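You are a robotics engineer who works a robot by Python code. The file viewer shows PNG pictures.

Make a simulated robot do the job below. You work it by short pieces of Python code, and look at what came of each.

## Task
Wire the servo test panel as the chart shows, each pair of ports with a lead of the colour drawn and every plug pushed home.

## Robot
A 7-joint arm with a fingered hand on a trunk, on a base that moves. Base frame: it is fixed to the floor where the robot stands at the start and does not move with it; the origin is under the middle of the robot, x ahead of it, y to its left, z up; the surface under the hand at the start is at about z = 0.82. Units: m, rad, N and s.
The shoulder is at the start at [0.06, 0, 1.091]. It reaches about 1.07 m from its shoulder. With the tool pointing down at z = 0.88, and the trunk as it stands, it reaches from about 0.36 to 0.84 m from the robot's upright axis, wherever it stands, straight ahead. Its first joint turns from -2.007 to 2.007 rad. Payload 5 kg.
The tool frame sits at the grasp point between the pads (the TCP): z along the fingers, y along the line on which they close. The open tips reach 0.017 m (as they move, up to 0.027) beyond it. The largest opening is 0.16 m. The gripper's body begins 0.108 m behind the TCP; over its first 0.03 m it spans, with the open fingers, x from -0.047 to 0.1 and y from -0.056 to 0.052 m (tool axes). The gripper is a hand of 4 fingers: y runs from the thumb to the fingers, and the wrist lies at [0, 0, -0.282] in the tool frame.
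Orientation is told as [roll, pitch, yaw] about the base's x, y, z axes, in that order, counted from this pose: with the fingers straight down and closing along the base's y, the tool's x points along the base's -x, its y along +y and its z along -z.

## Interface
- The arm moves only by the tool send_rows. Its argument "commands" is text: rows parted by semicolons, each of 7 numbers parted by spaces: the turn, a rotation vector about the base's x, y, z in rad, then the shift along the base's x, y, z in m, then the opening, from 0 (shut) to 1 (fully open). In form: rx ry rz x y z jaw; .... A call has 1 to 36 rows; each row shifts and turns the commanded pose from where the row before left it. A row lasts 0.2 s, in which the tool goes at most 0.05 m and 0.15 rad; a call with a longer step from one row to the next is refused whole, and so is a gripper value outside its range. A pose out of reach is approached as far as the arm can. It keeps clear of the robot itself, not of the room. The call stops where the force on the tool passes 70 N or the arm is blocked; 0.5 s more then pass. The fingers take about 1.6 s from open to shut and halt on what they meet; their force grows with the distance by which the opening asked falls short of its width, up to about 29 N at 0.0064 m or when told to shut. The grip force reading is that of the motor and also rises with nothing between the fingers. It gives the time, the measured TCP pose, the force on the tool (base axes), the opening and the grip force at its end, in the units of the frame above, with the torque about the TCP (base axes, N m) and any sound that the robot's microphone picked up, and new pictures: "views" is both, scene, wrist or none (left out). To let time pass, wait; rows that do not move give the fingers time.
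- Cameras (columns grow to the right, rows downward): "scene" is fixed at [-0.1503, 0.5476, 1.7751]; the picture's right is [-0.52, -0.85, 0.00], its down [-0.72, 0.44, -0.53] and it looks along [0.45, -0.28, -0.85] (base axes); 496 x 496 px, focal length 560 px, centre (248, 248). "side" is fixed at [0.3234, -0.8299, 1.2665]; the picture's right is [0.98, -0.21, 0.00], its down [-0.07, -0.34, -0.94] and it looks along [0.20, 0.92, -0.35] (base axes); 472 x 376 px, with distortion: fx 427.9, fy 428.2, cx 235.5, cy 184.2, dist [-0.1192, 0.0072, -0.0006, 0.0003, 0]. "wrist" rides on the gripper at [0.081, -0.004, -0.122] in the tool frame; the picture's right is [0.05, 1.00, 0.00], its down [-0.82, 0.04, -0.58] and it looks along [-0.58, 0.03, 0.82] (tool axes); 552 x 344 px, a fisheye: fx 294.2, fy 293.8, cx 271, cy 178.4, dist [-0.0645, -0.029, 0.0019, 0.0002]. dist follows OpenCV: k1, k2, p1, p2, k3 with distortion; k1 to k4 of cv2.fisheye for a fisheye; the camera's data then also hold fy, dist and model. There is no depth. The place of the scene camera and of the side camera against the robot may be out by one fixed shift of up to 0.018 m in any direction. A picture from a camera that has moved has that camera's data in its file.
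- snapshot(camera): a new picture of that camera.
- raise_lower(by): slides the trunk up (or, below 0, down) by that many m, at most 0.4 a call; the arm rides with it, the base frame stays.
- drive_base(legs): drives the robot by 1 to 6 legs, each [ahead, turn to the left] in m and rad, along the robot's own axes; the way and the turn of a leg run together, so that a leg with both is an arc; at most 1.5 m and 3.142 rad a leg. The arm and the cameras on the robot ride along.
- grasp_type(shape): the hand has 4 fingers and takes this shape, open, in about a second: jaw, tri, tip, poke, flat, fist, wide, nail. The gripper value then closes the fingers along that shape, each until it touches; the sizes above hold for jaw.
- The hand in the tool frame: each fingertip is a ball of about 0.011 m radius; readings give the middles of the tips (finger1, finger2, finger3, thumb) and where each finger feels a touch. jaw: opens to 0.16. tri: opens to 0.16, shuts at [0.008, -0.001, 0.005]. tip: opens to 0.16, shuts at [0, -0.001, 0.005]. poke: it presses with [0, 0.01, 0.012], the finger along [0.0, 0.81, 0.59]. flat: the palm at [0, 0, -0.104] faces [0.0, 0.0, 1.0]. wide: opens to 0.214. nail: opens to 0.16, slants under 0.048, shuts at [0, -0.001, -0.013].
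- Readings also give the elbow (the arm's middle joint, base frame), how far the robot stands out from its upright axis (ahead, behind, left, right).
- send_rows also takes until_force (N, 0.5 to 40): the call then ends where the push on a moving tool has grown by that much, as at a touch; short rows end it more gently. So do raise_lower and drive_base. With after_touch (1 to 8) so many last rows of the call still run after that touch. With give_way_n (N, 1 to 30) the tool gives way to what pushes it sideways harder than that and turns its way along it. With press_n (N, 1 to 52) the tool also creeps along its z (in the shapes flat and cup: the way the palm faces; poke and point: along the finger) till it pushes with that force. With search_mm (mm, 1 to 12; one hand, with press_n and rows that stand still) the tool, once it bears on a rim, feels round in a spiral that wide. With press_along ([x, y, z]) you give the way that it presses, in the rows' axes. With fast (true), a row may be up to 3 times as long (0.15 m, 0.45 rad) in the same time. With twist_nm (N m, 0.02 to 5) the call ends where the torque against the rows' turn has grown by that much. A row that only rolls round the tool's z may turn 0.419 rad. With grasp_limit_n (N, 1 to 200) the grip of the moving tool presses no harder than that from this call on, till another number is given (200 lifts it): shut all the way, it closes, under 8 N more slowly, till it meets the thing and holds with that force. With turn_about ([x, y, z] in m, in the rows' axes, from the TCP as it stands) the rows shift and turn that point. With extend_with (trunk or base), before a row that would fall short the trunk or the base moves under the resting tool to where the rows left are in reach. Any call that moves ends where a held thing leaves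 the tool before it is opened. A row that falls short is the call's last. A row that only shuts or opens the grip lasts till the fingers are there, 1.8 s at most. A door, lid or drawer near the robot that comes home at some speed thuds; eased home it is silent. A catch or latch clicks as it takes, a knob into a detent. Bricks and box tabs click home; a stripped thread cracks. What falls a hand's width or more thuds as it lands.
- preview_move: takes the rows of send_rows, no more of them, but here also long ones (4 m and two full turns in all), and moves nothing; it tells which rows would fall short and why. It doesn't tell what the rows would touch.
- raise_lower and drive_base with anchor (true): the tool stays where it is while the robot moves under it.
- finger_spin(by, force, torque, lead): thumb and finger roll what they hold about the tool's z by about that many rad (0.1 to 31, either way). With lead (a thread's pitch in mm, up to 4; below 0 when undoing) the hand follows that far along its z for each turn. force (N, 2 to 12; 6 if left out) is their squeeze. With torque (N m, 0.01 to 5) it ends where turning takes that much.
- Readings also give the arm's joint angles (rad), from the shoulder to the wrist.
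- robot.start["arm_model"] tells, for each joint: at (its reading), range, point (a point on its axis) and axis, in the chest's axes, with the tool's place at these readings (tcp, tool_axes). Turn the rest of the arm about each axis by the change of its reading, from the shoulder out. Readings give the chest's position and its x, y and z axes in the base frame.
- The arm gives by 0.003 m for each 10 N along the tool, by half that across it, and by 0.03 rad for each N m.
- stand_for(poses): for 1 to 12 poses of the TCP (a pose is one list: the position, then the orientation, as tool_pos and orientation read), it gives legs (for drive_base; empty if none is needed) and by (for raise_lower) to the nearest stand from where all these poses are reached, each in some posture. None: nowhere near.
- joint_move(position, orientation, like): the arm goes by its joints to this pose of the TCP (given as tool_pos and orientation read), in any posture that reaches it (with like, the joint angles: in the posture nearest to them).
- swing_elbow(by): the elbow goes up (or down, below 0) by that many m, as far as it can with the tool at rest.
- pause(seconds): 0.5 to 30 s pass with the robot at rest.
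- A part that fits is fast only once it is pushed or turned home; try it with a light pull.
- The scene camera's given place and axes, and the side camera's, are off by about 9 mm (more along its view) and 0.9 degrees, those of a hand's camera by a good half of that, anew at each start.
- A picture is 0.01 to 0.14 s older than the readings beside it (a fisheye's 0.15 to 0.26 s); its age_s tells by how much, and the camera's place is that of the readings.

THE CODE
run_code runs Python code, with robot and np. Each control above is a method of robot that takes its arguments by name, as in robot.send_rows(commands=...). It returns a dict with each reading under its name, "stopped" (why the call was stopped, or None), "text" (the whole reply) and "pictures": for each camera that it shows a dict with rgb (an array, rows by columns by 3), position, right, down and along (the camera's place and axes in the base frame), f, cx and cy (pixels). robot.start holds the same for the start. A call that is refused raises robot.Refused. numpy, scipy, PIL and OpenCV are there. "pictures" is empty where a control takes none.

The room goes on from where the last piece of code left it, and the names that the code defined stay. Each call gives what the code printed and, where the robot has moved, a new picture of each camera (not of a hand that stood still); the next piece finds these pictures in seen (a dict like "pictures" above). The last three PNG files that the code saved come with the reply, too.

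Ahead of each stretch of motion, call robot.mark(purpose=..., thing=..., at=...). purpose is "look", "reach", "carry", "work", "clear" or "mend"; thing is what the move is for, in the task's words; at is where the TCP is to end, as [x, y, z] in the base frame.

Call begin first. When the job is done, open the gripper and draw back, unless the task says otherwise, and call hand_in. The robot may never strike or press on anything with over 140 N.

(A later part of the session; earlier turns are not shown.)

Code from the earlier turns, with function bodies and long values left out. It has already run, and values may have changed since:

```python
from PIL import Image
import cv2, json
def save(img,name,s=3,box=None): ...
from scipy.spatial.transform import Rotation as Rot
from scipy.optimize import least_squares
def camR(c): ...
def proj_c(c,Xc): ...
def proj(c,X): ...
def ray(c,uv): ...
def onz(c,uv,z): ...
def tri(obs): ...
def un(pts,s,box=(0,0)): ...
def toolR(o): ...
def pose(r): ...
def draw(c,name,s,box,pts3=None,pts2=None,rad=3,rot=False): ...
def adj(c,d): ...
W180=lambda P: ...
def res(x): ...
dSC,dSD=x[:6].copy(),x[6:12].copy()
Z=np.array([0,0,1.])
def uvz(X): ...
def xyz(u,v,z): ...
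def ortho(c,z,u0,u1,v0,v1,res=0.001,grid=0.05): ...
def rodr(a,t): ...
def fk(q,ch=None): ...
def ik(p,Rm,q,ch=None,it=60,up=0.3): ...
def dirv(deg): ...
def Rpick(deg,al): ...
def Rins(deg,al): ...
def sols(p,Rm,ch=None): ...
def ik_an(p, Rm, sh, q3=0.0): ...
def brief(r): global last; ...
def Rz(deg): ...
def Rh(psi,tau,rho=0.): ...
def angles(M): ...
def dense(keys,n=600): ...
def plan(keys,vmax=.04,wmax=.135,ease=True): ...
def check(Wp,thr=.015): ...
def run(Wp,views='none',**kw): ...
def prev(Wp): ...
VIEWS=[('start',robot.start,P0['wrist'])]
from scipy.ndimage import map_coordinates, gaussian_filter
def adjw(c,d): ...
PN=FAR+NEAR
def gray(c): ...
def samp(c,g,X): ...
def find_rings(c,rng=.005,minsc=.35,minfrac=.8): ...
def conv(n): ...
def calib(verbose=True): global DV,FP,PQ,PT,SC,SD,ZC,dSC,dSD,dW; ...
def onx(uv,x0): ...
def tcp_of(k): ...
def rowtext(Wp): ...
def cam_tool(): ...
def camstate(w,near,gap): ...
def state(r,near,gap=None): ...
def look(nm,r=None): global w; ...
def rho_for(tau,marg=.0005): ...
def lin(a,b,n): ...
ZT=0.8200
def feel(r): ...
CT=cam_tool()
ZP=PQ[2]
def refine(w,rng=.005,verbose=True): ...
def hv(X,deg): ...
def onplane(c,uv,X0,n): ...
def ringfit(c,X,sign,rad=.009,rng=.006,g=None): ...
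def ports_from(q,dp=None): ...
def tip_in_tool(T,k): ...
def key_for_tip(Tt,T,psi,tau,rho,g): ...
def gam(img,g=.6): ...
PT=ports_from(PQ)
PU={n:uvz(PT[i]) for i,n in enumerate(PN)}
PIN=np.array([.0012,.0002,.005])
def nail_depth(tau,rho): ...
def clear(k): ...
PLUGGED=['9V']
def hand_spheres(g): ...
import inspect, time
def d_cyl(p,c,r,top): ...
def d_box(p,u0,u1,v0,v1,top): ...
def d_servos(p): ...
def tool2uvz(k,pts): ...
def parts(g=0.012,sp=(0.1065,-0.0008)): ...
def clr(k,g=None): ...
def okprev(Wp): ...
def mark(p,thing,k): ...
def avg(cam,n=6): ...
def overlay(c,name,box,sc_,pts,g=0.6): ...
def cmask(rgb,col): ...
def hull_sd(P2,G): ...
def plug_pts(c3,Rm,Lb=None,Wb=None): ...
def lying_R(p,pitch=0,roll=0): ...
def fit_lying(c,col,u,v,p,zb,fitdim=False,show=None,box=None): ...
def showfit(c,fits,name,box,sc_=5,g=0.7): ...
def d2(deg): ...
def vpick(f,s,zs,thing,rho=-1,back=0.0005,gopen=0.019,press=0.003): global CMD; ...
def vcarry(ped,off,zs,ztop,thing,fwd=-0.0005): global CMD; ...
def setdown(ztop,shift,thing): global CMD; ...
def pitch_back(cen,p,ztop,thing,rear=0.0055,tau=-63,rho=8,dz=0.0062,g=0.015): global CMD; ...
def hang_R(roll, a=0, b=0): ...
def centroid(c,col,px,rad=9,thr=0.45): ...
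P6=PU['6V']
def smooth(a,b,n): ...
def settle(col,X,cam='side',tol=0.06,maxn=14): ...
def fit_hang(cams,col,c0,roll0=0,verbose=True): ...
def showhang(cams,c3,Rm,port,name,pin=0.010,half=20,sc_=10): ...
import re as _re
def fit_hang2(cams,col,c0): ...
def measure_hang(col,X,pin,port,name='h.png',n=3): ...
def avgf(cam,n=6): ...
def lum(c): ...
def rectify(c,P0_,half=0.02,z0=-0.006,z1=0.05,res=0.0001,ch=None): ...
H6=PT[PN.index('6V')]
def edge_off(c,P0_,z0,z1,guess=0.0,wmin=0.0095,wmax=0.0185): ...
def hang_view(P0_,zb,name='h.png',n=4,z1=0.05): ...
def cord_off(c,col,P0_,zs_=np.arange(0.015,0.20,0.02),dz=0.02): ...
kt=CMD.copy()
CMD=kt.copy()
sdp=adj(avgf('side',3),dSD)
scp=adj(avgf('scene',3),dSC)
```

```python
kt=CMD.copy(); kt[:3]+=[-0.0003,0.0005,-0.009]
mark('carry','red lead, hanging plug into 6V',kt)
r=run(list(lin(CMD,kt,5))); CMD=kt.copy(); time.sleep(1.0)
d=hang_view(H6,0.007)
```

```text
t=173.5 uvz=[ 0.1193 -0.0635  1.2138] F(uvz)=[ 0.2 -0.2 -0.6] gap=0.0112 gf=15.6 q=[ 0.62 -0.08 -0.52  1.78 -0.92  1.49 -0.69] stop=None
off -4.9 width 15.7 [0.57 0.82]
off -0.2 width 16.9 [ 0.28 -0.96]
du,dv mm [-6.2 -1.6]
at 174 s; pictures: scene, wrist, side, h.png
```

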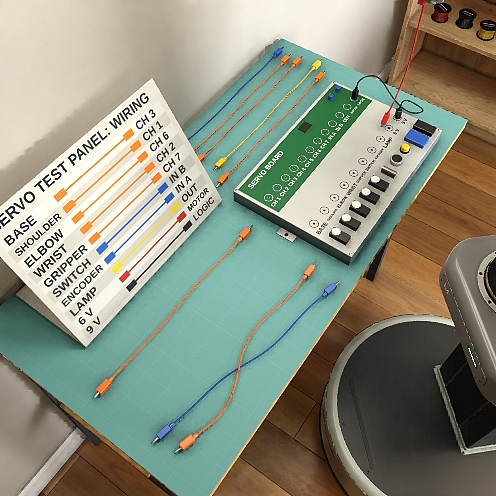

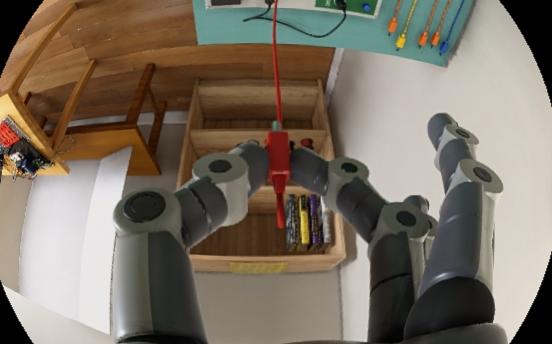

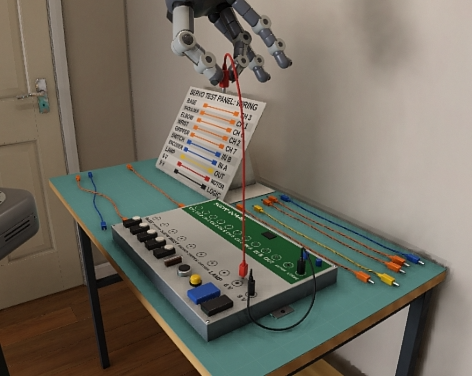

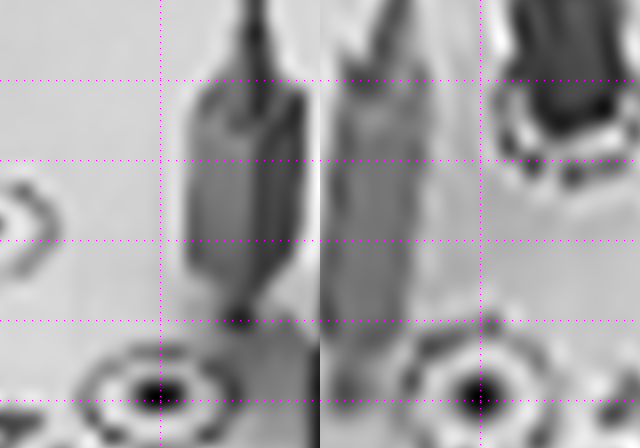

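```python
def hk(H,z,psi,tau=27,rho=2,g=0.003,off=0.03):
    uv=np.array(H)-off*d2(psi+180); return np.array([uv[0],uv[1],z,psi,tau,rho,g])
k_up=CMD.copy(); k_up[2]=1.245
k_tr=hk((-0.054,-0.083),1.243,-180)
k_up2=CMD.copy(); k_up2[2]=1.235
W1=list(lin(CMD,k_up2,2))+smooth(k_up2,k_tr,12)[1:]
kend=np.array([P6[0],P6[1],ZP+0.05,-140,27,2,0.003])
ks=[k_tr,hk((-0.054,-0.081),1.221,-180),hk((-0.052,-0.05),1.195,-178),hk((-0.045,0.01),1.135,-172),hk((0.03,0.035),1.06,-162),hk((0.12,0.012),0.975,-150),kend]
W2=list(plan(ks,vmax=0.028,wmax=0.12)); print(len(W1),len(W2)); check(W1+W2[1:],0.015)
if okprev(W1+W2[1:]):
    mark('mend','red lead, hanging plug',k_tr)
    r=run(W1+[k_tr]); CMD=k_tr.copy(); time.sleep(2)
    sdp=adj(avgf('side',1),dSD); scp=adj(avgf('scene',1),dSC); Xg=xyz(-0.054,-0.083,ZP+0.044)
    ca=centroid(sdp,'red',proj(sdp,Xg)[0],12); cb=centroid(scp,'red',proj(scp,Xg)[0],10); print(uvz(tri([(sdp,ca),(scp,cb)])))
```

```text
15 21
rows 34 tight: {}
every row is in reach
t=176.9 uvz=[-0.0863 -0.0849  1.2498] F(uvz)=[ 0.1  0.4 -0.7] gap=0.0112 gf=15.4 q=[ 0.44 -0.2  -0.16  1.82 -1.12  1.91 -0.44] stop=None
[-0.0801 -0.0838  0.9097]
at 179 s; pictures: scene, wrist, side
```

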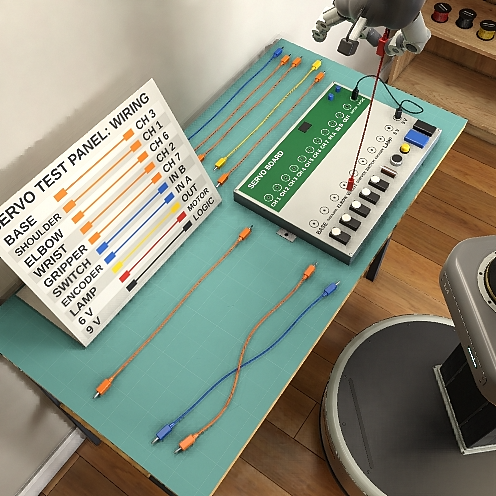

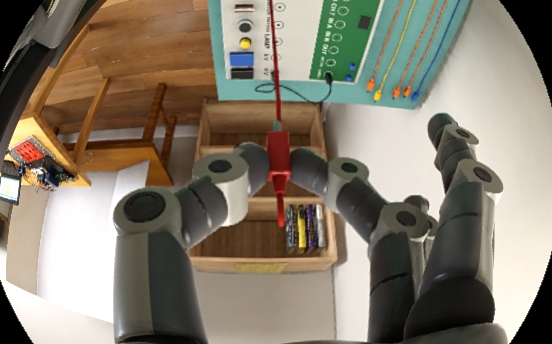

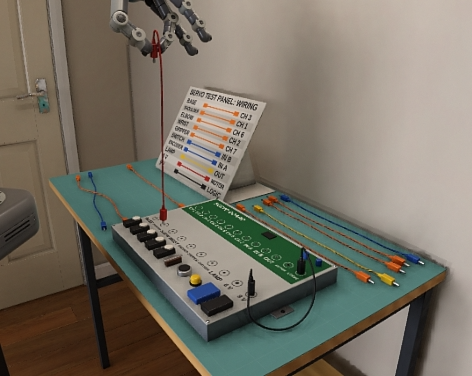

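```python
def hang_pos(col,Xg):
    sdp=adj(avgf('side',1),dSD); scp=adj(avgf('scene',1),dSC)
    ca=centroid(sdp,col,proj(sdp,Xg)[0],12); ca=centroid(sdp,col,ca,8); cb=centroid(scp,col,proj(scp,Xg)[0],10); cb=centroid(scp,col,cb,7)
    return uvz(tri([(sdp,ca),(scp,cb)]))
for i in range(4):
    print(hang_pos('red',xyz(-0.062,-0.083,ZP+0.048))); time.sleep(0.3)
```

```text
[-0.0609 -0.0806  0.908 ]
[-0.061  -0.0806  0.9081]
[-0.0611 -0.0806  0.908 ]
[-0.0609 -0.0806  0.908 ]
at 182 s; pictures: none, as the robot has not moved
```

```python
ks=[CMD,hk((-0.053,-0.082),1.217,-180),hk((-0.051,-0.052),1.192,-178),hk((-0.044,0.008),1.132,-172),hk((0.03,0.033),1.058,-162),hk((0.12,0.012),0.975,-150),kend]
W2=list(plan(ks,vmax=0.028,wmax=0.12))
mark('carry','red lead, first plug to 6V',kend)
r=run(W2+[kend]*2,views='wrist',grasp_limit_n=18); CMD=kend.copy(); feel(r)
w=look('r_6v',r); wr,ob=refine(w); s=camstate(wr,CMD[3],CMD[6]); print(s)
save(gam(w['rgb'],0.7),'w.png',6,(210,70,360,205))
```

```text
t=186.4 uvz=[ 0.151  -0.0617  0.9114] F(uvz)=[-0.5 -0.7  0. ] gap=0.0105 gf=17.8 q=[ 1.2   0.21 -0.23  2.33 -0.21  0.17 -1.22] stop=None
['moment: [0.01, -0.01, 0.02]', 'fingertips: [[0.0301, 0.0951, 0.0051], [0.0, 0.0129, 0.0047], [-0.0297, 0.0951, 0.0057], [0.0009, -0.0158, 0.003]]', 'touch: [-, [-0.0004, 0.0058, 0.0053], -, [-0.0005, -0.0058, 0.0045]]', "joints allow a turn about the tool's z of: [5.76, -2.443]"]
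rings ['CH5', 'CH6', 'CH7', 'INA', 'OUT', 'MOTOR', 'ENCODER', 'LAMP', '6V', '9V'] d [ 0.2 -1.   0.7  1.4  0.2  1.4] rms 0.13
[   0.152    -0.0596    0.9083 -140.4631   26.7843    2.0289    0.003 ]
at 186 s; pictures: scene, wrist, side, w.png
```

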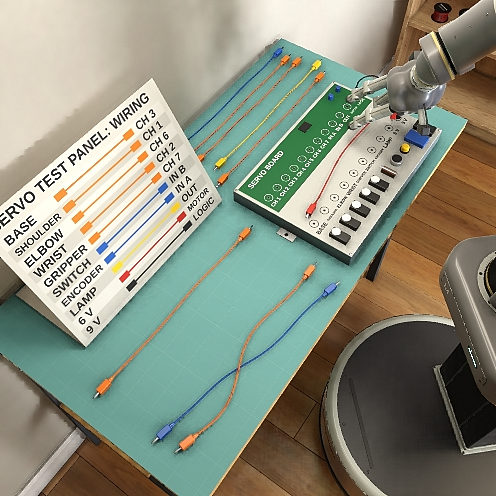

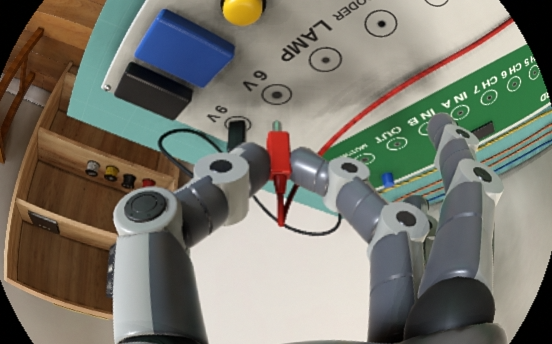

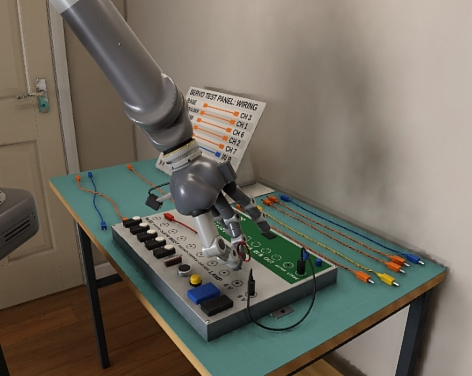

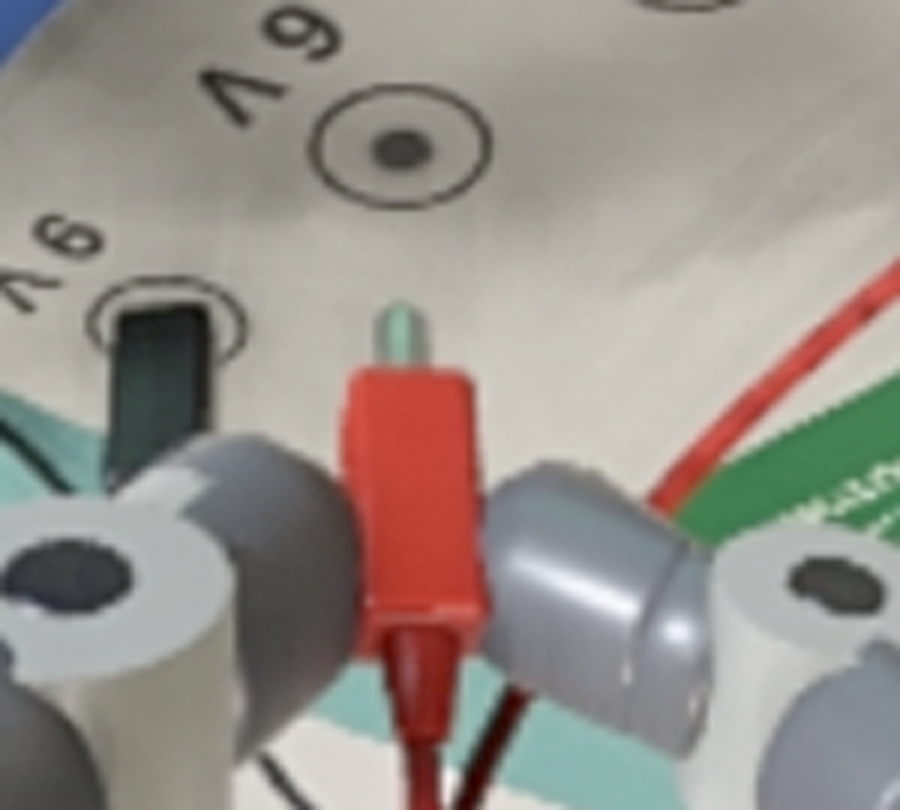

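```python
VD={v_[0]:v_ for v_ in VIEWS}
rg,wg=VD['r_gr'][1],VD['r_gr'][2]
sg=camstate(wg,-8,0.012); print(sg, state(rg,-8))
fg,eg=fit_lying(wg,'red',-0.262,0.0476,-8,ZT+0.012); print(fg,eg)
cen_t=tip_in_tool(xyz(fg[0],fg[1],ZT+0.018),sg); tip_t=tip_in_tool(xyz(*(fg[:2]+0.022*d2(fg[2])),ZT+0.018),sg); print(cen_t,tip_t)
def tool_cam(k):
    # wrist camera for a pinch at key k
    M=Rh(*k[3:6]); x=tcp_of(k); x=x[0] if isinstance(x,tuple) else x
    c=dict(CT); c['position']=x+M@CT['position']
    for n_ in('right','down','along'): c[n_]=M@CT[n_]
    return c
def held_model(par,pin=(0.00275,0.010)):
    # par: centre x,y,z (tool, rel. pinch), alpha, lean, roll (deg)
    Rm=Rot.from_euler('y',par[3]-90,degrees=True).as_matrix()@Rot.from_euler('z',par[4],degrees=True).as_matrix()@Rot.from_euler('x',par[5],degrees=True).as_matrix()
    c3=np.array(par[:3])+PIN; b_,rl=plug_pts(c3,Rm)
    an=np.linspace(0,2*np.pi,12,endpoint=False); r_,l_=pin
    pn=np.array([c3+Rm@np.array([x,rr*np.cos(t),rr*np.sin(t)]) for x,rr in[(0.012,r_),(0.012+l_-0.0012,r_),(0.012+l_,r_-0.001)] for t in an])
    cor=np.array([c3+Rm@np.array([x*0.012,y*0.006,z*0.006]) for x in(-1,1) for y in(-1,1) for z in(-1,1)])
    return c3,Rm,b_,rl,pn,cor
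def show_held(img,par,name,pin=(0.00275,0.010),box=(250,105,310,195),sc_=9):
    c3,Rm,b_,rl,pn,cor=held_model(par,pin)
    im=cv2.resize(np.ascontiguousarray(gam(np.clip(img,0,255).astype(np.uint8),0.7)[box[1]:box[3],box[0]:box[2]]),None,fx=sc_,fy=sc_,interpolation=cv2.INTER_CUBIC)
    f=lambda P_:((proj(CT,P_)-box[:2]+.5)*sc_).astype(np.int32)
    q=f(cor)
    for i in range(8):
        for j in range(i):
            if bin(i^j).count('1')==1: cv2.line(im,tuple(map(int,q[i])),tuple(map(int,q[j])),(0,255,255),1)
    cv2.polylines(im,[cv2.convexHull(f(pn))],True,(255,0,255),1)
    if name: Image.fromarray(im).save(name)
    return im
ax=tip_t-cen_t; al=np.degrees(np.arctan2(ax[0],ax[2])); ln=np.degrees(np.arcsin(ax[1]/np.linalg.norm(ax))); print(al,ln)
par=[*cen_t,al,ln,0]
Image.fromarray(np.hstack([show_held(wg['rgb'],par,None),show_held(w['rgb'],par,None)])).save('cmp.png')
```

```text
[ -0.267    0.0445   0.8338  -7.6971 -63.1093   7.9516   0.012 ] [ -0.2693   0.051    0.8392  -7.856  -63.0024   7.9655   0.0122]
[-0.2648  0.0458 -8.6465  0.024   0.012 ] 0.26912977876512545
[ 0.0048 -0.001  -0.0002] [ 0.0147 -0.0006  0.0195]
26.759343679720253 0.9403288977937618
at 186 s; pictures: cmp.png
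```

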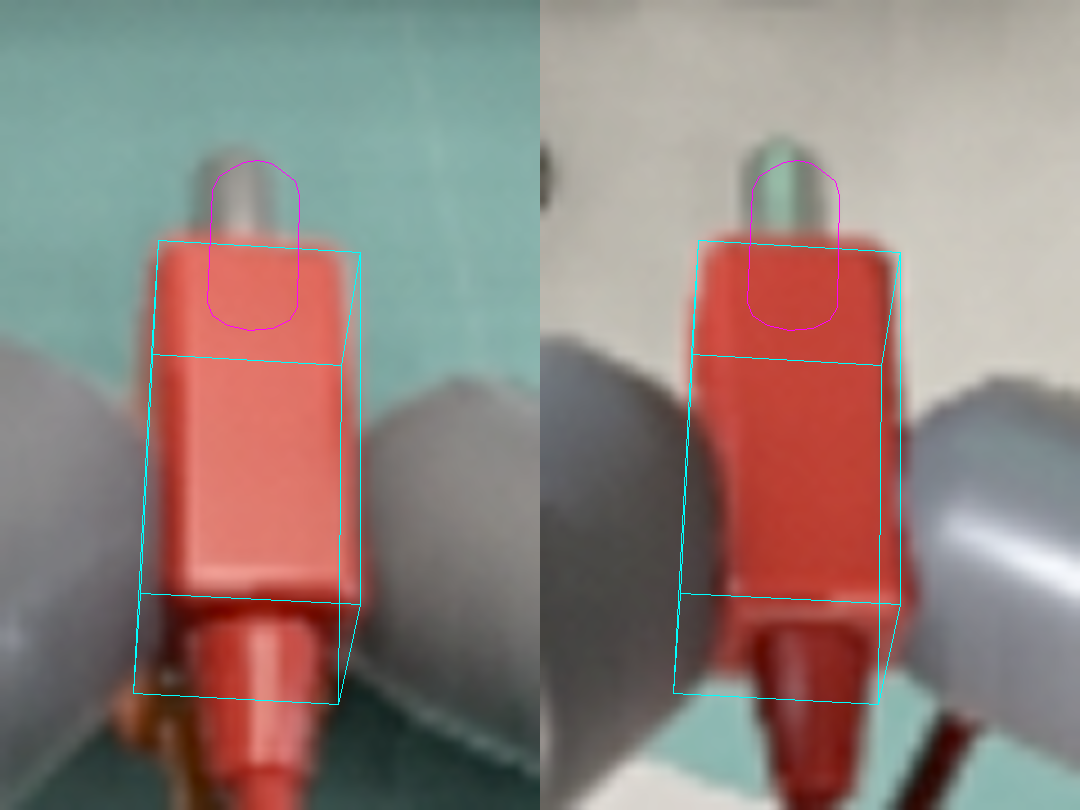

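```python
def fit_held(feat,pin=(0.00275,0.010),n0=0.001,al0=28,box=(250,105),sc_=9,extra=None):
    # feat (zoomed px): tip (x,y); fl,fr top-face front corners; rl,rr top-face rear corners; rb rear bottom edge y
    F={k_:(np.array(v_,float)+0.5*0)/sc_-0.5+(np.array(box) if np.ndim(v_) else box[1]) for k_,v_ in feat.items()}
    def rs(y):
        par=[y[0]/1000,y[1]/1000,y[2]/1000,y[3],y[4],y[5]]; c3,Rm,b_,rl,pn,cor=held_model(par,pin)
        up=-Rm[:,2] if Rm[0,2]<0 else Rm[:,2]
        P=lambda x,yy,z:proj(CT,c3+Rm[:,0]*x+np.sign(Rm[1,1])*Rm[:,1]*yy+up*z)[0]
        q=proj(CT,pn); o=[]
        o+=[(q[:,1].min()-F['tip'][1])/0.3,(P(0.012+pin[1]-0.002,0,0)[0]-F['tip'][0])/0.25]
        for nm_,x,yy in(('fl',1,-1),('fr',1,1),('rl',-1,-1),('rr',-1,1)):
            if nm_ in F: o+=list((P(x*0.0118,yy*0.0055,0.0058)-F[nm_])/[0.4,0.3])
        if 'rb' in F: o+=[(P(-0.0118,0,-0.0058)[1]-F['rb'])/0.5]
        o+=[((PIN-c3)@up-n0)/0.001,(y[3]-al0)/6,y[5]/8]
        if extra:
            for c,px,k_ in extra:
                Tw=xyz(*tool2uvz(k_,[c3+Rm[:,0]*(0.012+pin[1]-0.002)])[0]); o+=list((proj(c,Tw)[0]-px)/0.4)
        return np.array(o)
    so=least_squares(rs,[4,0,6,al0,0,0]); y=so.x; par=[y[0]/1000,y[1]/1000,y[2]/1000,y[3],y[4],y[5]]
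    cov=np.linalg.inv(so.jac.T@so.jac)
    c3,Rm,*_=held_model(par,pin); T=c3+Rm[:,0]*(0.012+pin[1])-PIN
    print('par',np.round(y,1),'sd',np.round(np.sqrt(np.diag(cov)),1),'tip',np.round(T,4),'res',np.round(so.fun,1))
    return par,T
feat=dict(tip=(243,138),fl=(168,236),fr=(348,238),rl=(184,598),rr=(360,603),rb=676)
par,T=fit_held(feat)
Tw=xyz(*tool2uvz(s,[T+PIN])[0]); print(uvz(Tw)-P6)
sdp=adj(avg('side',3),dSD); scp=adj(avg('scene',3),dSC)
overlay(scp,'sc.png',(375,95,420,140),12,[Tw,Tw+0.01*Z,Tw+0.034*Z,H6],0.9)
overlay(sdp,'sd.png',(215,245,260,290),12,[Tw,Tw+0.01*Z,Tw+0.034*Z,H6],0.7)
show_held(w['rgb'],par,'w.png',sc_=6);
```

```text
par [ 2.8 -0.4  5.1 33.7 -2.8  2.9] sd [0.4 0.1 0.8 0.7 0.3 1.3] tip [ 0.0149 -0.0015  0.0234] res [-1.1 -0.  -0.   0.7 -0.1  2.  -2.1 -0.   2.2 -0.9 -1.1 -0.5  0.9  0.4]
[-0.0013 -0.0021  0.0243]
at 186 s; pictures: sc.png, sd.png, w.png
```

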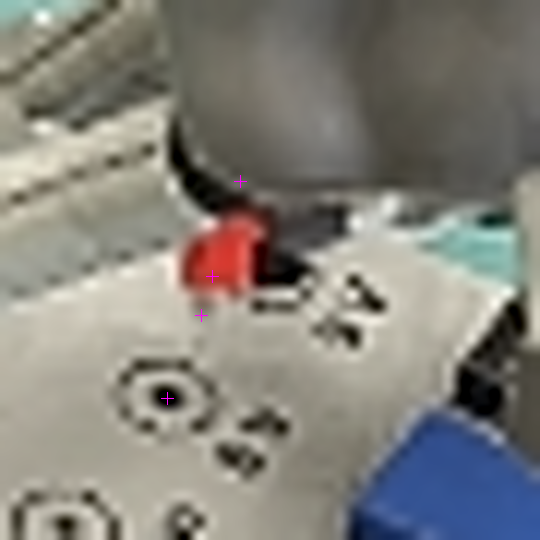

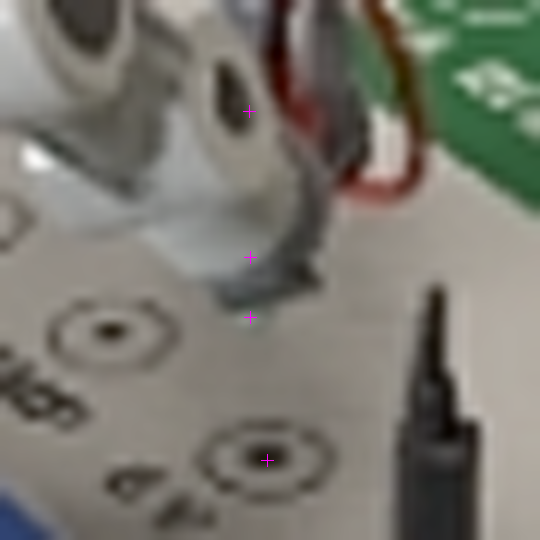

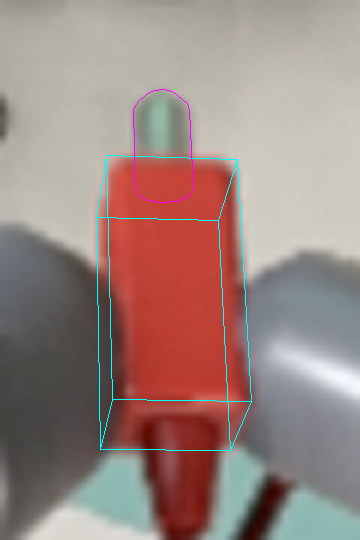

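```python
T=T+0.0007*np.array([-0.53,0,0.85])
def to_hole(T,port,psi,tau,rho,thing,h=0.003,corr=None):
    global CMD
    kk=key_for_tip(T,PT[PN.index(port)]+h*Z,psi,tau,rho,CMD[6])
    if corr is not None: kk[:3]+=corr
    km=kk.copy(); km[2]+=0.006
    Wp=list(plan([CMD,km,kk],vmax=0.012,wmax=0.1))
    mark('carry',thing,kk)
    r=run(Wp+[kk]*2,views='wrist'); CMD=kk.copy(); return r
def tip_check(r,T,port,nm,half=14):
    w=look(nm,r); wr,ob=refine(w); s=camstate(wr,CMD[3],CMD[6]); Hh=PT[PN.index(port)]
    Tw=xyz(*tool2uvz(s,[T+PIN])[0]); print('state',s,'tip err mm',np.round((uvz(Tw)-uvz(Hh))*1000,1))
    sdp=adj(avg('side',3),dSD); scp=adj(avg('scene',3),dSC); ims=[]
    for c,hf in((wr,20),(sdp,half),(scp,half)):
        q=proj(c,Hh+0.008*Z)[0]; box=(int(q[0])-hf,int(q[1])-hf,int(q[0])+hf,int(q[1])+hf)
        im=cv2.resize(np.ascontiguousarray(gam(c['rgb'],0.7)[box[1]:box[3],box[0]:box[2]]),(400,400),interpolation=cv2.INTER_CUBIC)
        for P_,cl in((Hh,(255,0,255)),(Tw,(0,0,255))):
            x_,y_=((proj(c,P_)[0]-box[:2]+.5)*400/(2*hf)).astype(int); cv2.drawMarker(im,(int(x_),int(y_)),cl,cv2.MARKER_CROSS,9,1)
        ims.append(im)
    Image.fromarray(np.hstack(ims)).save('t.png')
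    return w,wr,s,uvz(Tw)-uvz(Hh)
r=to_hole(T,'6V',-141,29.5,3.2,'red lead, first plug to 6V',corr=np.array([-0.0005,0,-0.001]))
w,wr,s,e=tip_check(r,T,'6V','r_6v2')
```

```text
t=187.8 uvz=[ 0.1494 -0.0603  0.8918] F(uvz)=[ 0.3 -0.  -0.2] gap=0.0105 gf=18.3 q=[ 1.15  0.26 -0.28  2.37 -0.18  0.01 -1.15] stop=None
rings ['CH6', 'CH7', 'INA', 'OUT', 'ENCODER', 'LAMP', '6V'] d [-1.2 -1.6  0.8  0.9  0.8 -0.1] rms 0.15
state [   0.1518   -0.0589    0.8885 -140.8808   29.4892    3.1151    0.003 ] tip err mm [-0.3  0.3  4. ]
at 188 s; pictures: scene, wrist, side, t.png
```

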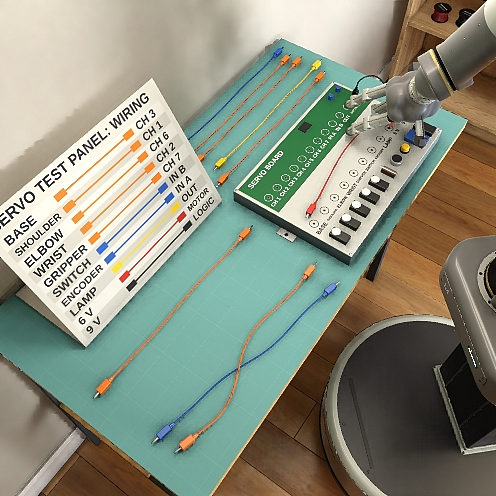

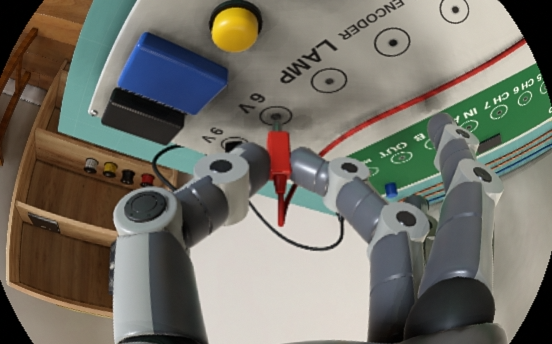

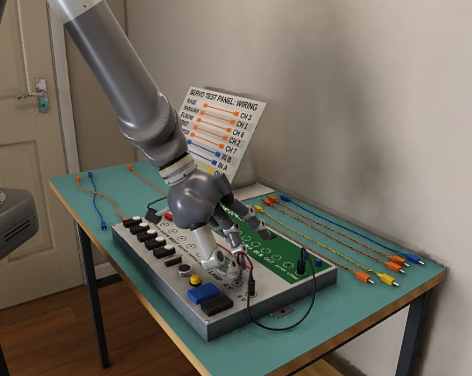

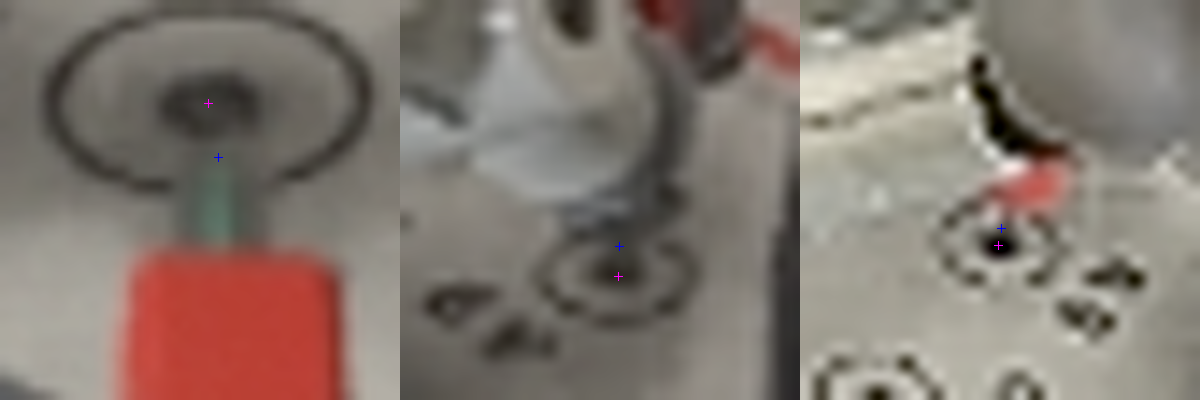

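```python
def heard(r): return [l for l in r['text'].split('\n') if 'heard' in l]
def enter(e,T,port,thing,depth=0.0065,f=4.5):
    global CMD
    k1=CMD.copy(); k1[:2]-=e[:2]; k1[2]-=max(e[2]-0.002,0)
    k2=k1.copy(); k2[2]=CMD[2]-e[2]-depth
    n=int(np.ceil((k1[2]-k2[2])/0.0013)); Wp=[CMD]+list(lin(k1,k2,n))
    mark('work',thing,k2)
    r=run(Wp,until_force=f,views='none')
    w=look('in_'+port); wr,ob=refine(w); s=camstate(wr,CMD[3],CMD[6]); tz=tool2uvz(s,[T+PIN])[0][2]-ZP
    if r['stopped']:
        m=_re.search(r'row (\d+)',r['stopped']); i=int(m.group(1)); CMD=(Wp[i]+Wp[max(i-1,0)])/2
    else: CMD=k2.copy()
    print('tip depth mm',round(-tz*1000,1),heard(r),'cmd-act z mm',round((CMD[2]-s[2])*1000,1)); return r,w,wr,s,-tz
def push(dist,port,thing,f=15,T=None):
    global CMD
    k2=CMD.copy(); k2[2]-=dist; n=int(np.ceil(dist/0.0014)); Wp=list(lin(CMD,k2,n))
    mark('work',thing,k2)
    r=run(Wp,until_force=f,views='wrist')
    if r['stopped']:
        m=_re.search(r'row (\d+)',r['stopped']); i=int(m.group(1)); CMD=(Wp[i]+Wp[max(i-1,0)])/2
    else: CMD=k2.copy()
    feel(r); w=look('home_'+port); wr,ob=refine(w); s=camstate(wr,CMD[3],CMD[6])
    print(heard(r),'pinch h mm',round((s[2]-ZP)*1000,1),'cmd-act',round((CMD[2]-s[2])*1000,1),'tip depth',None if T is None else round((ZP-tool2uvz(s,[T+PIN])[0][2])*1000,1))
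    overlay(wr,'w.png',(245,100,315,190),7,[PT[PN.index(port)]],0.6); return r,w,wr,s
r,w,wr,s,dep=enter(e,T,'6V','red lead, first plug into 6V')
if dep>0.0025: r,w,wr,s=push(0.0135,'6V','red lead, first plug into 6V',16,T)
else: overlay(wr,'w.png',(245,100,315,190),7,[H6],0.6)
```

```text
t=190.2 uvz=[ 0.1497 -0.0604  0.8834] F(uvz)=[ 0.9 -0.8  1.8] gap=0.0095 gf=17.9 q=[ 1.15  0.28 -0.28  2.38 -0.17 -0.02 -1.14] stop=stopped in row 8: the force on the tool changed by as much as was asked; the commanded pose now lies on the row's line, as far along as the tool got
rings ['CH6', 'CH7', 'OUT', 'SWITCH', 'ENCODER', 'LAMP', '6V'] d [-0.3 -1.3  0.8  1.2 -0.4  0.7] rms 0.11
tip depth mm 5.2 [] cmd-act z mm -2.7
t=192.9 uvz=[ 0.1506 -0.0612  0.8785] F(uvz)=[ 2.3 -3.3  4.5] gap=0.0096 gf=18.1 q=[ 1.2   0.29 -0.24  2.38 -0.17 -0.04 -1.12] stop=stopped in row 10: the force on the tool changed by as much as was asked; the commanded pose now lies on the row's line, as far along as the tool got
['moment: [0.06, -0.04, 0.03]', 'fingertips: [[0.0296, 0.0955, 0.0034], [0.0001, 0.0106, 0.0045], [-0.0297, 0.0951, 0.0057], [-0.0005, -0.0144, 0.0023]]', 'touch: [[0.0346, 0.0946, 0.0127], [-0.0004, 0.0072, 0.0037], -, [-0.0006, -0.0051, 0.0041]]', "joints allow a turn about the tool's z of: [5.76, -4.538]"]
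rings ['CH6', 'CH7', 'OUT', 'SWITCH', 'ENCODER', 'LAMP', '6V'] d [-1.4 -0.6  1.3  7.3 -3.9  1.5] rms 0.17
['heard: snap'] pinch h mm 17.8 cmd-act -10.5 tip depth 10.2
at 193 s; pictures: scene, wrist, side, w.png
```

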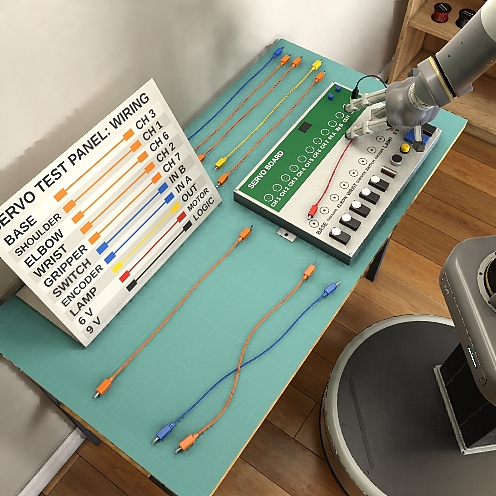

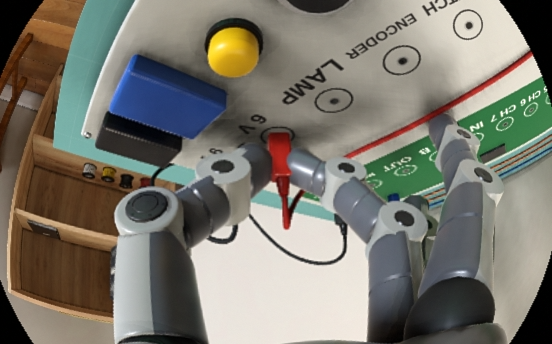

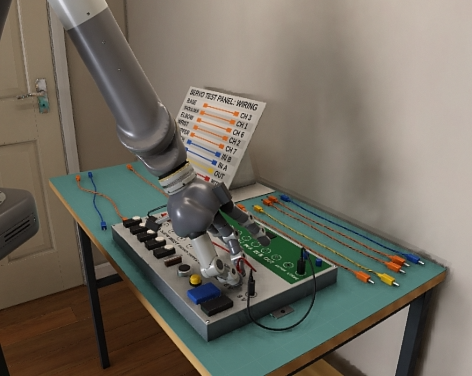

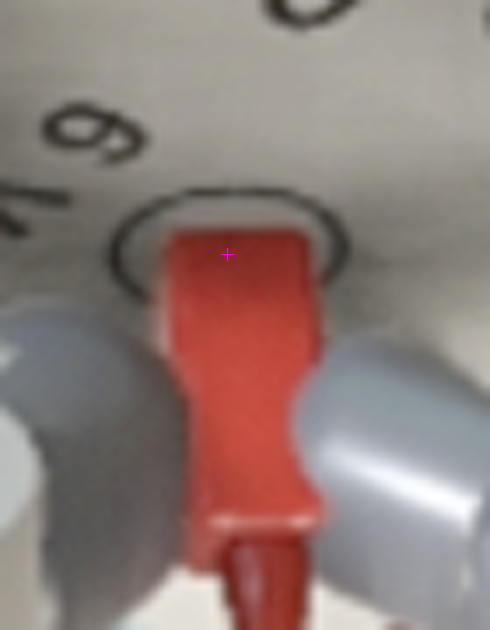

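```python
def resync(r,s):
    global CMD
    st=state(r,CMD[3]); z=(st[2]+s[2])/2; CMD=CMD.copy(); CMD[2]=z-0.0008-0.0004*max(r['contact_force'][2],0)
    return CMD
print(resync(r,s))
scp=adj(avg('scene',3),dSC)
fB,eB=fit_lying(scp,'red',-0.160,-0.03,-165,ZP); print(fB,eB)
def release(thing,up=0.002,g=0.022):
    global CMD
    ka=CMD.copy(); ka[2]+=up; kb=ka.copy(); kb[6]=g
    kc=kb.copy(); kc[:2]+=0.014*d2(CMD[3]); kc[2]+=0.022
    mark('clear',thing,kc)
    r=run([CMD,ka,kb]); CMD=kb.copy(); return kc
kc=release('red lead, first plug',up=0.003)
PLUGGED.append('6V')
kd=np.array([0.09,-0.075,ZP+0.085,-146,20,1,0.022])
kg=np.array([fB[0],fB[1],ZP+0.05,fB[2],0,0,0.022]); kf=kg.copy(); kf[0]+=0.03; kf[2]+=0.02
Wp=list(plan([CMD,kc,kd,kf,kg],vmax=0.04,wmax=0.135)); print(len(Wp)); check(Wp,0.012)
mark('reach','red lead, second plug',kg)
r=run(Wp+[kg,kg],views='wrist'); CMD=kg.copy()
w=look('r2_hov',r); wr,ob=refine(w); s=camstate(wr,CMD[3],CMD[6]); print(s)
f1,e1=fit_lying(wr,'red',*fB[:3],ZP); print(f1,e1)
sd_=avg('side',3); save(gam(sd_['rgb'],0.7),'sd.png',9,(215,240,325,335))
```

```text
[   0.1519   -0.0595    0.8713 -141.       29.5       3.2       0.003 ]
[  -0.1545   -0.0431 -172.0882    0.024     0.012 ] 0.15102865835713555
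t=194.4 uvz=[ 0.1506 -0.0608  0.8807] F(uvz)=[-1.1  0.3 -0.2] gap=0.0228 gf=0.1 q=[ 1.16  0.29 -0.28  2.38 -0.17 -0.03 -1.12] stop=None
12
rows 11 tight: {'fing/panel': (9, 0), 'fing/6V': (1, 0), 'thumb/panel': (7, 0), 'thumb/batt': (6, 0), 'thumb/9V': (12, 0), 'thumb/6V': (3, 0), 'thd/batt': (8, 0)}
t=197.1 uvz=[-0.1531 -0.0428  0.9116] F(uvz)=[-0.2 -0.7  0.1] gap=0.0226 gf=0.1 q=[ 0.61  0.2  -0.2   2.23 -0.16  0.84 -0.45] stop=None
rings ['CH1', 'CH2', 'CH5', 'CH6', 'CH7', 'INA', 'INB', 'MOTOR', 'BASE', 'WRIST', 'GRIPPER', 'SWITCH', 'ENCODER', 'LAMP'] d [-0.6 -0.6 -0.1 -2.9 -0.1 -1.3] rms 0.11
[  -0.154    -0.0422    0.9077 -172.233     0.2014   -0.0504    0.022 ]
[  -0.1553   -0.0433 -171.6538    0.024     0.012 ] 0.12486284648594004
at 197 s; pictures: scene, wrist, side, sd.png
```

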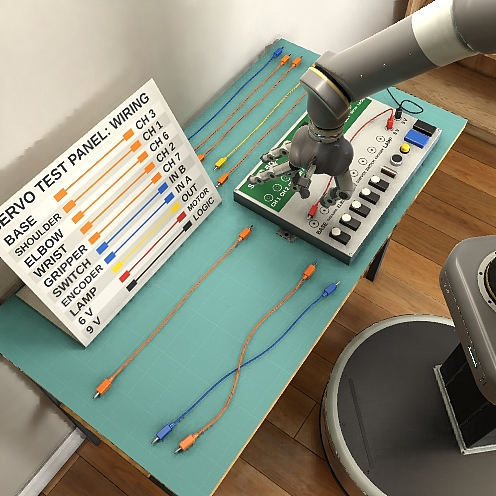

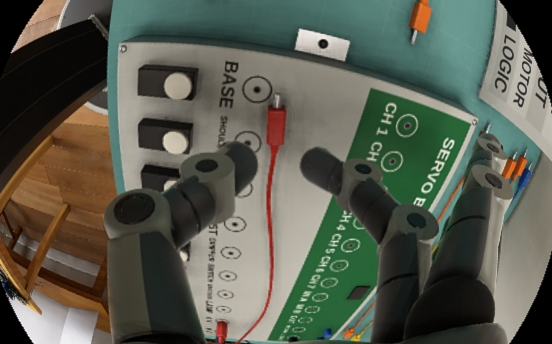

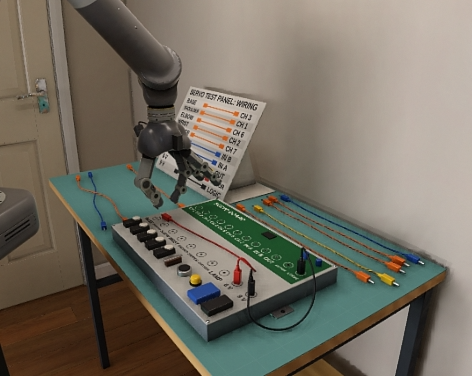

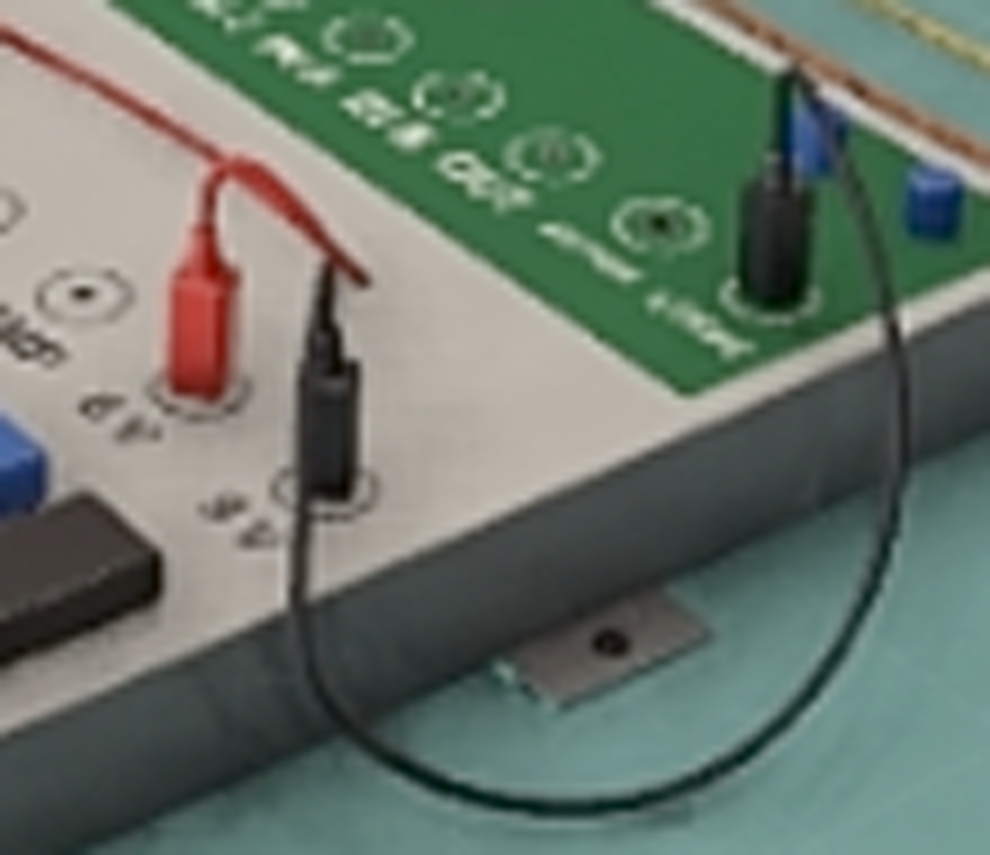

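```python
r=vpick(f1,s,ZP,'red lead, second plug',back=-0.0005,press=0.0032)
w=look('r2_pk',r); wr,ob=refine(w); s=camstate(wr,CMD[3],CMD[6]); print(s)
fh,eh=fit_lying(wr,'red',*f1[:3],ZP); print(fh,eh)
showfit(wr,[(xyz(fh[0],fh[1],ZP+.006),lying_R(fh[2]))],'w.png',(210,95,350,205),5)
```

```text
t=199.4 uvz=[-0.1548 -0.0453  0.8739] F(uvz)=[ 0.1 -1.1  4.9] gap=0.0131 gf=4.3 q=[ 0.62  0.29 -0.19  2.24 -0.11  0.75 -0.45] stop=None
['moment: [-0.05, 0.07, 0.04]', 'fingertips: [[0.0305, 0.1153, -0.0067], [-0.0005, 0.0135, 0.0054], [-0.0301, 0.1158, -0.0082], [-0.0003, -0.0177, 0.0029]]', 'touch: [-, [-0.0003, 0.0051, 0.0057], -, [0.001, -0.0175, 0.0151]]', "joints allow a turn about the tool's z of: [5.585, -3.316]"]
rings ['CH1', 'CH2', 'CH5', 'CH6', 'CH7', 'INA', 'INB', 'BASE', 'WRIST', 'GRIPPER', 'SWITCH', 'ENCODER'] d [-0.3 -0.7  0.1 -0.2 -0.6 -1.1] rms 0.13
[  -0.155    -0.0438    0.8695 -171.9634   -0.0011   -1.1459    0.007 ]
[  -0.1551   -0.0446 -171.2641    0.024     0.012 ] 0.2221853838933844
at 199 s; pictures: scene, wrist, side, w.png
```

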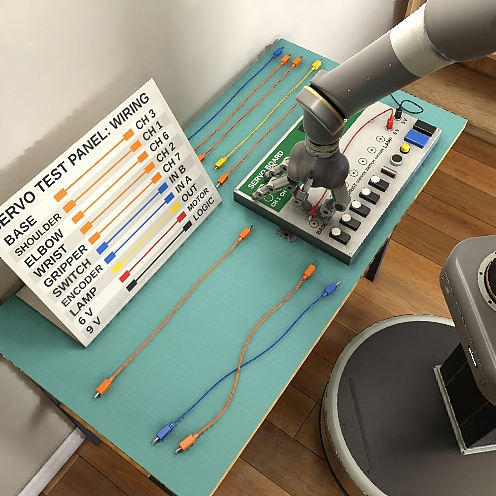

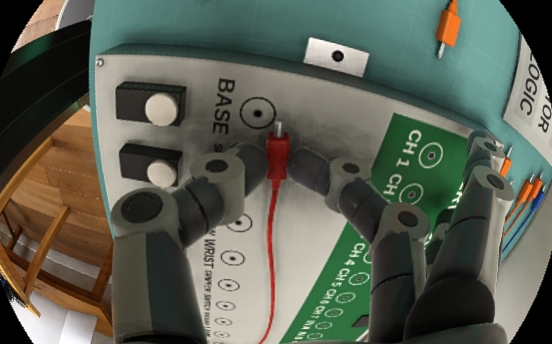

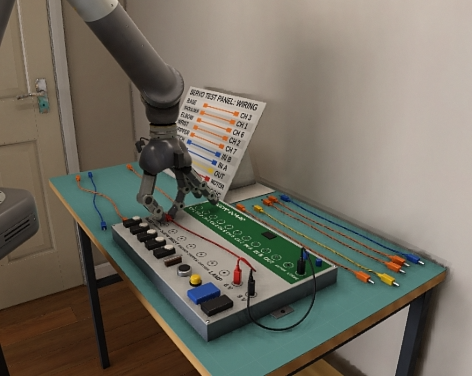

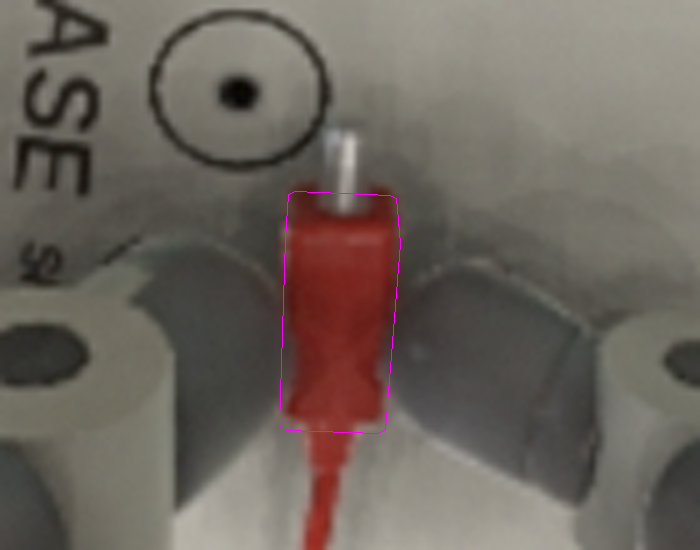

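```python
zl=ZP+0.0137+0.003
k1=CMD.copy(); k1[2]=zl
k2=np.array([-0.112,-0.048,zl,-135,0,-1,0.007])
k3=np.array([-0.054,-0.066,zl+0.002,-95,0,-1,0.007])
Wp=list(plan([CMD,k1,k2,k3],vmax=0.018,wmax=0.14)); print(len(Wp)); check(Wp,0.006)
mark('carry','red lead, second plug',k3)
r=run(Wp+[k3],views='wrist',grasp_limit_n=4); CMD=k3.copy(); feel(r)
w=look('r2_c',r); wr,ob=refine(w); s=camstate(wr,CMD[3],CMD[6]); print(s)
fh,eh=fit_lying(wr,'red',s[0],s[1],s[3],s[2]-0.0132); print(fh,eh)
showfit(wr,[(xyz(fh[0],fh[1],s[2]-0.0072),lying_R(fh[2]))],'w.png',(210,95,350,205),5)
```

```text
13
rows 12 tight: {'fing/panel': (0, 0), 'thumb/panel': (1, 0), 'sp1/panel': (-1, 0), 'sp1/servos': (4, 12), 'sp3/panel': (-1, 0)}
t=202.2 uvz=[-0.0551 -0.0645  0.88  ] F(uvz)=[-0.2 -0.  -0.1] gap=0.0121 gf=4.1 q=[ 1.02  0.26 -0.02  2.26 -0.22  0.73 -1.93] stop=None
['moment: [-0.01, -0.01, 0.02]', 'fingertips: [[0.0295, 0.1056, -0.0004], [-0.0005, 0.0135, 0.0054], [-0.0293, 0.1139, -0.0049], [0.0001, -0.0168, 0.0035]]', 'touch: [-, [0.0001, 0.0048, 0.0054], -, [0.0002, -0.0066, 0.0061]]', "joints allow a turn about the tool's z of: [6.283, -1.571]"]
rings ['CH3', 'CH4', 'CH5', 'CH6', 'OUT', 'MOTOR', 'LOGIC', 'SHOULDER', 'ELBOW', 'SWITCH', 'ENCODER', 'LAMP', '6V'] d [  0.3   0.2   1.2  10.4  -1.  -12.7] rms 0.19
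[ -0.0552  -0.0641   0.8766 -96.0271  -0.1182  -0.6829   0.007 ]
[ -0.0551  -0.0649 -95.1432   0.024    0.012 ] 0.23690724799030224
at 202 s; pictures: scene, wrist, side, w.png
```

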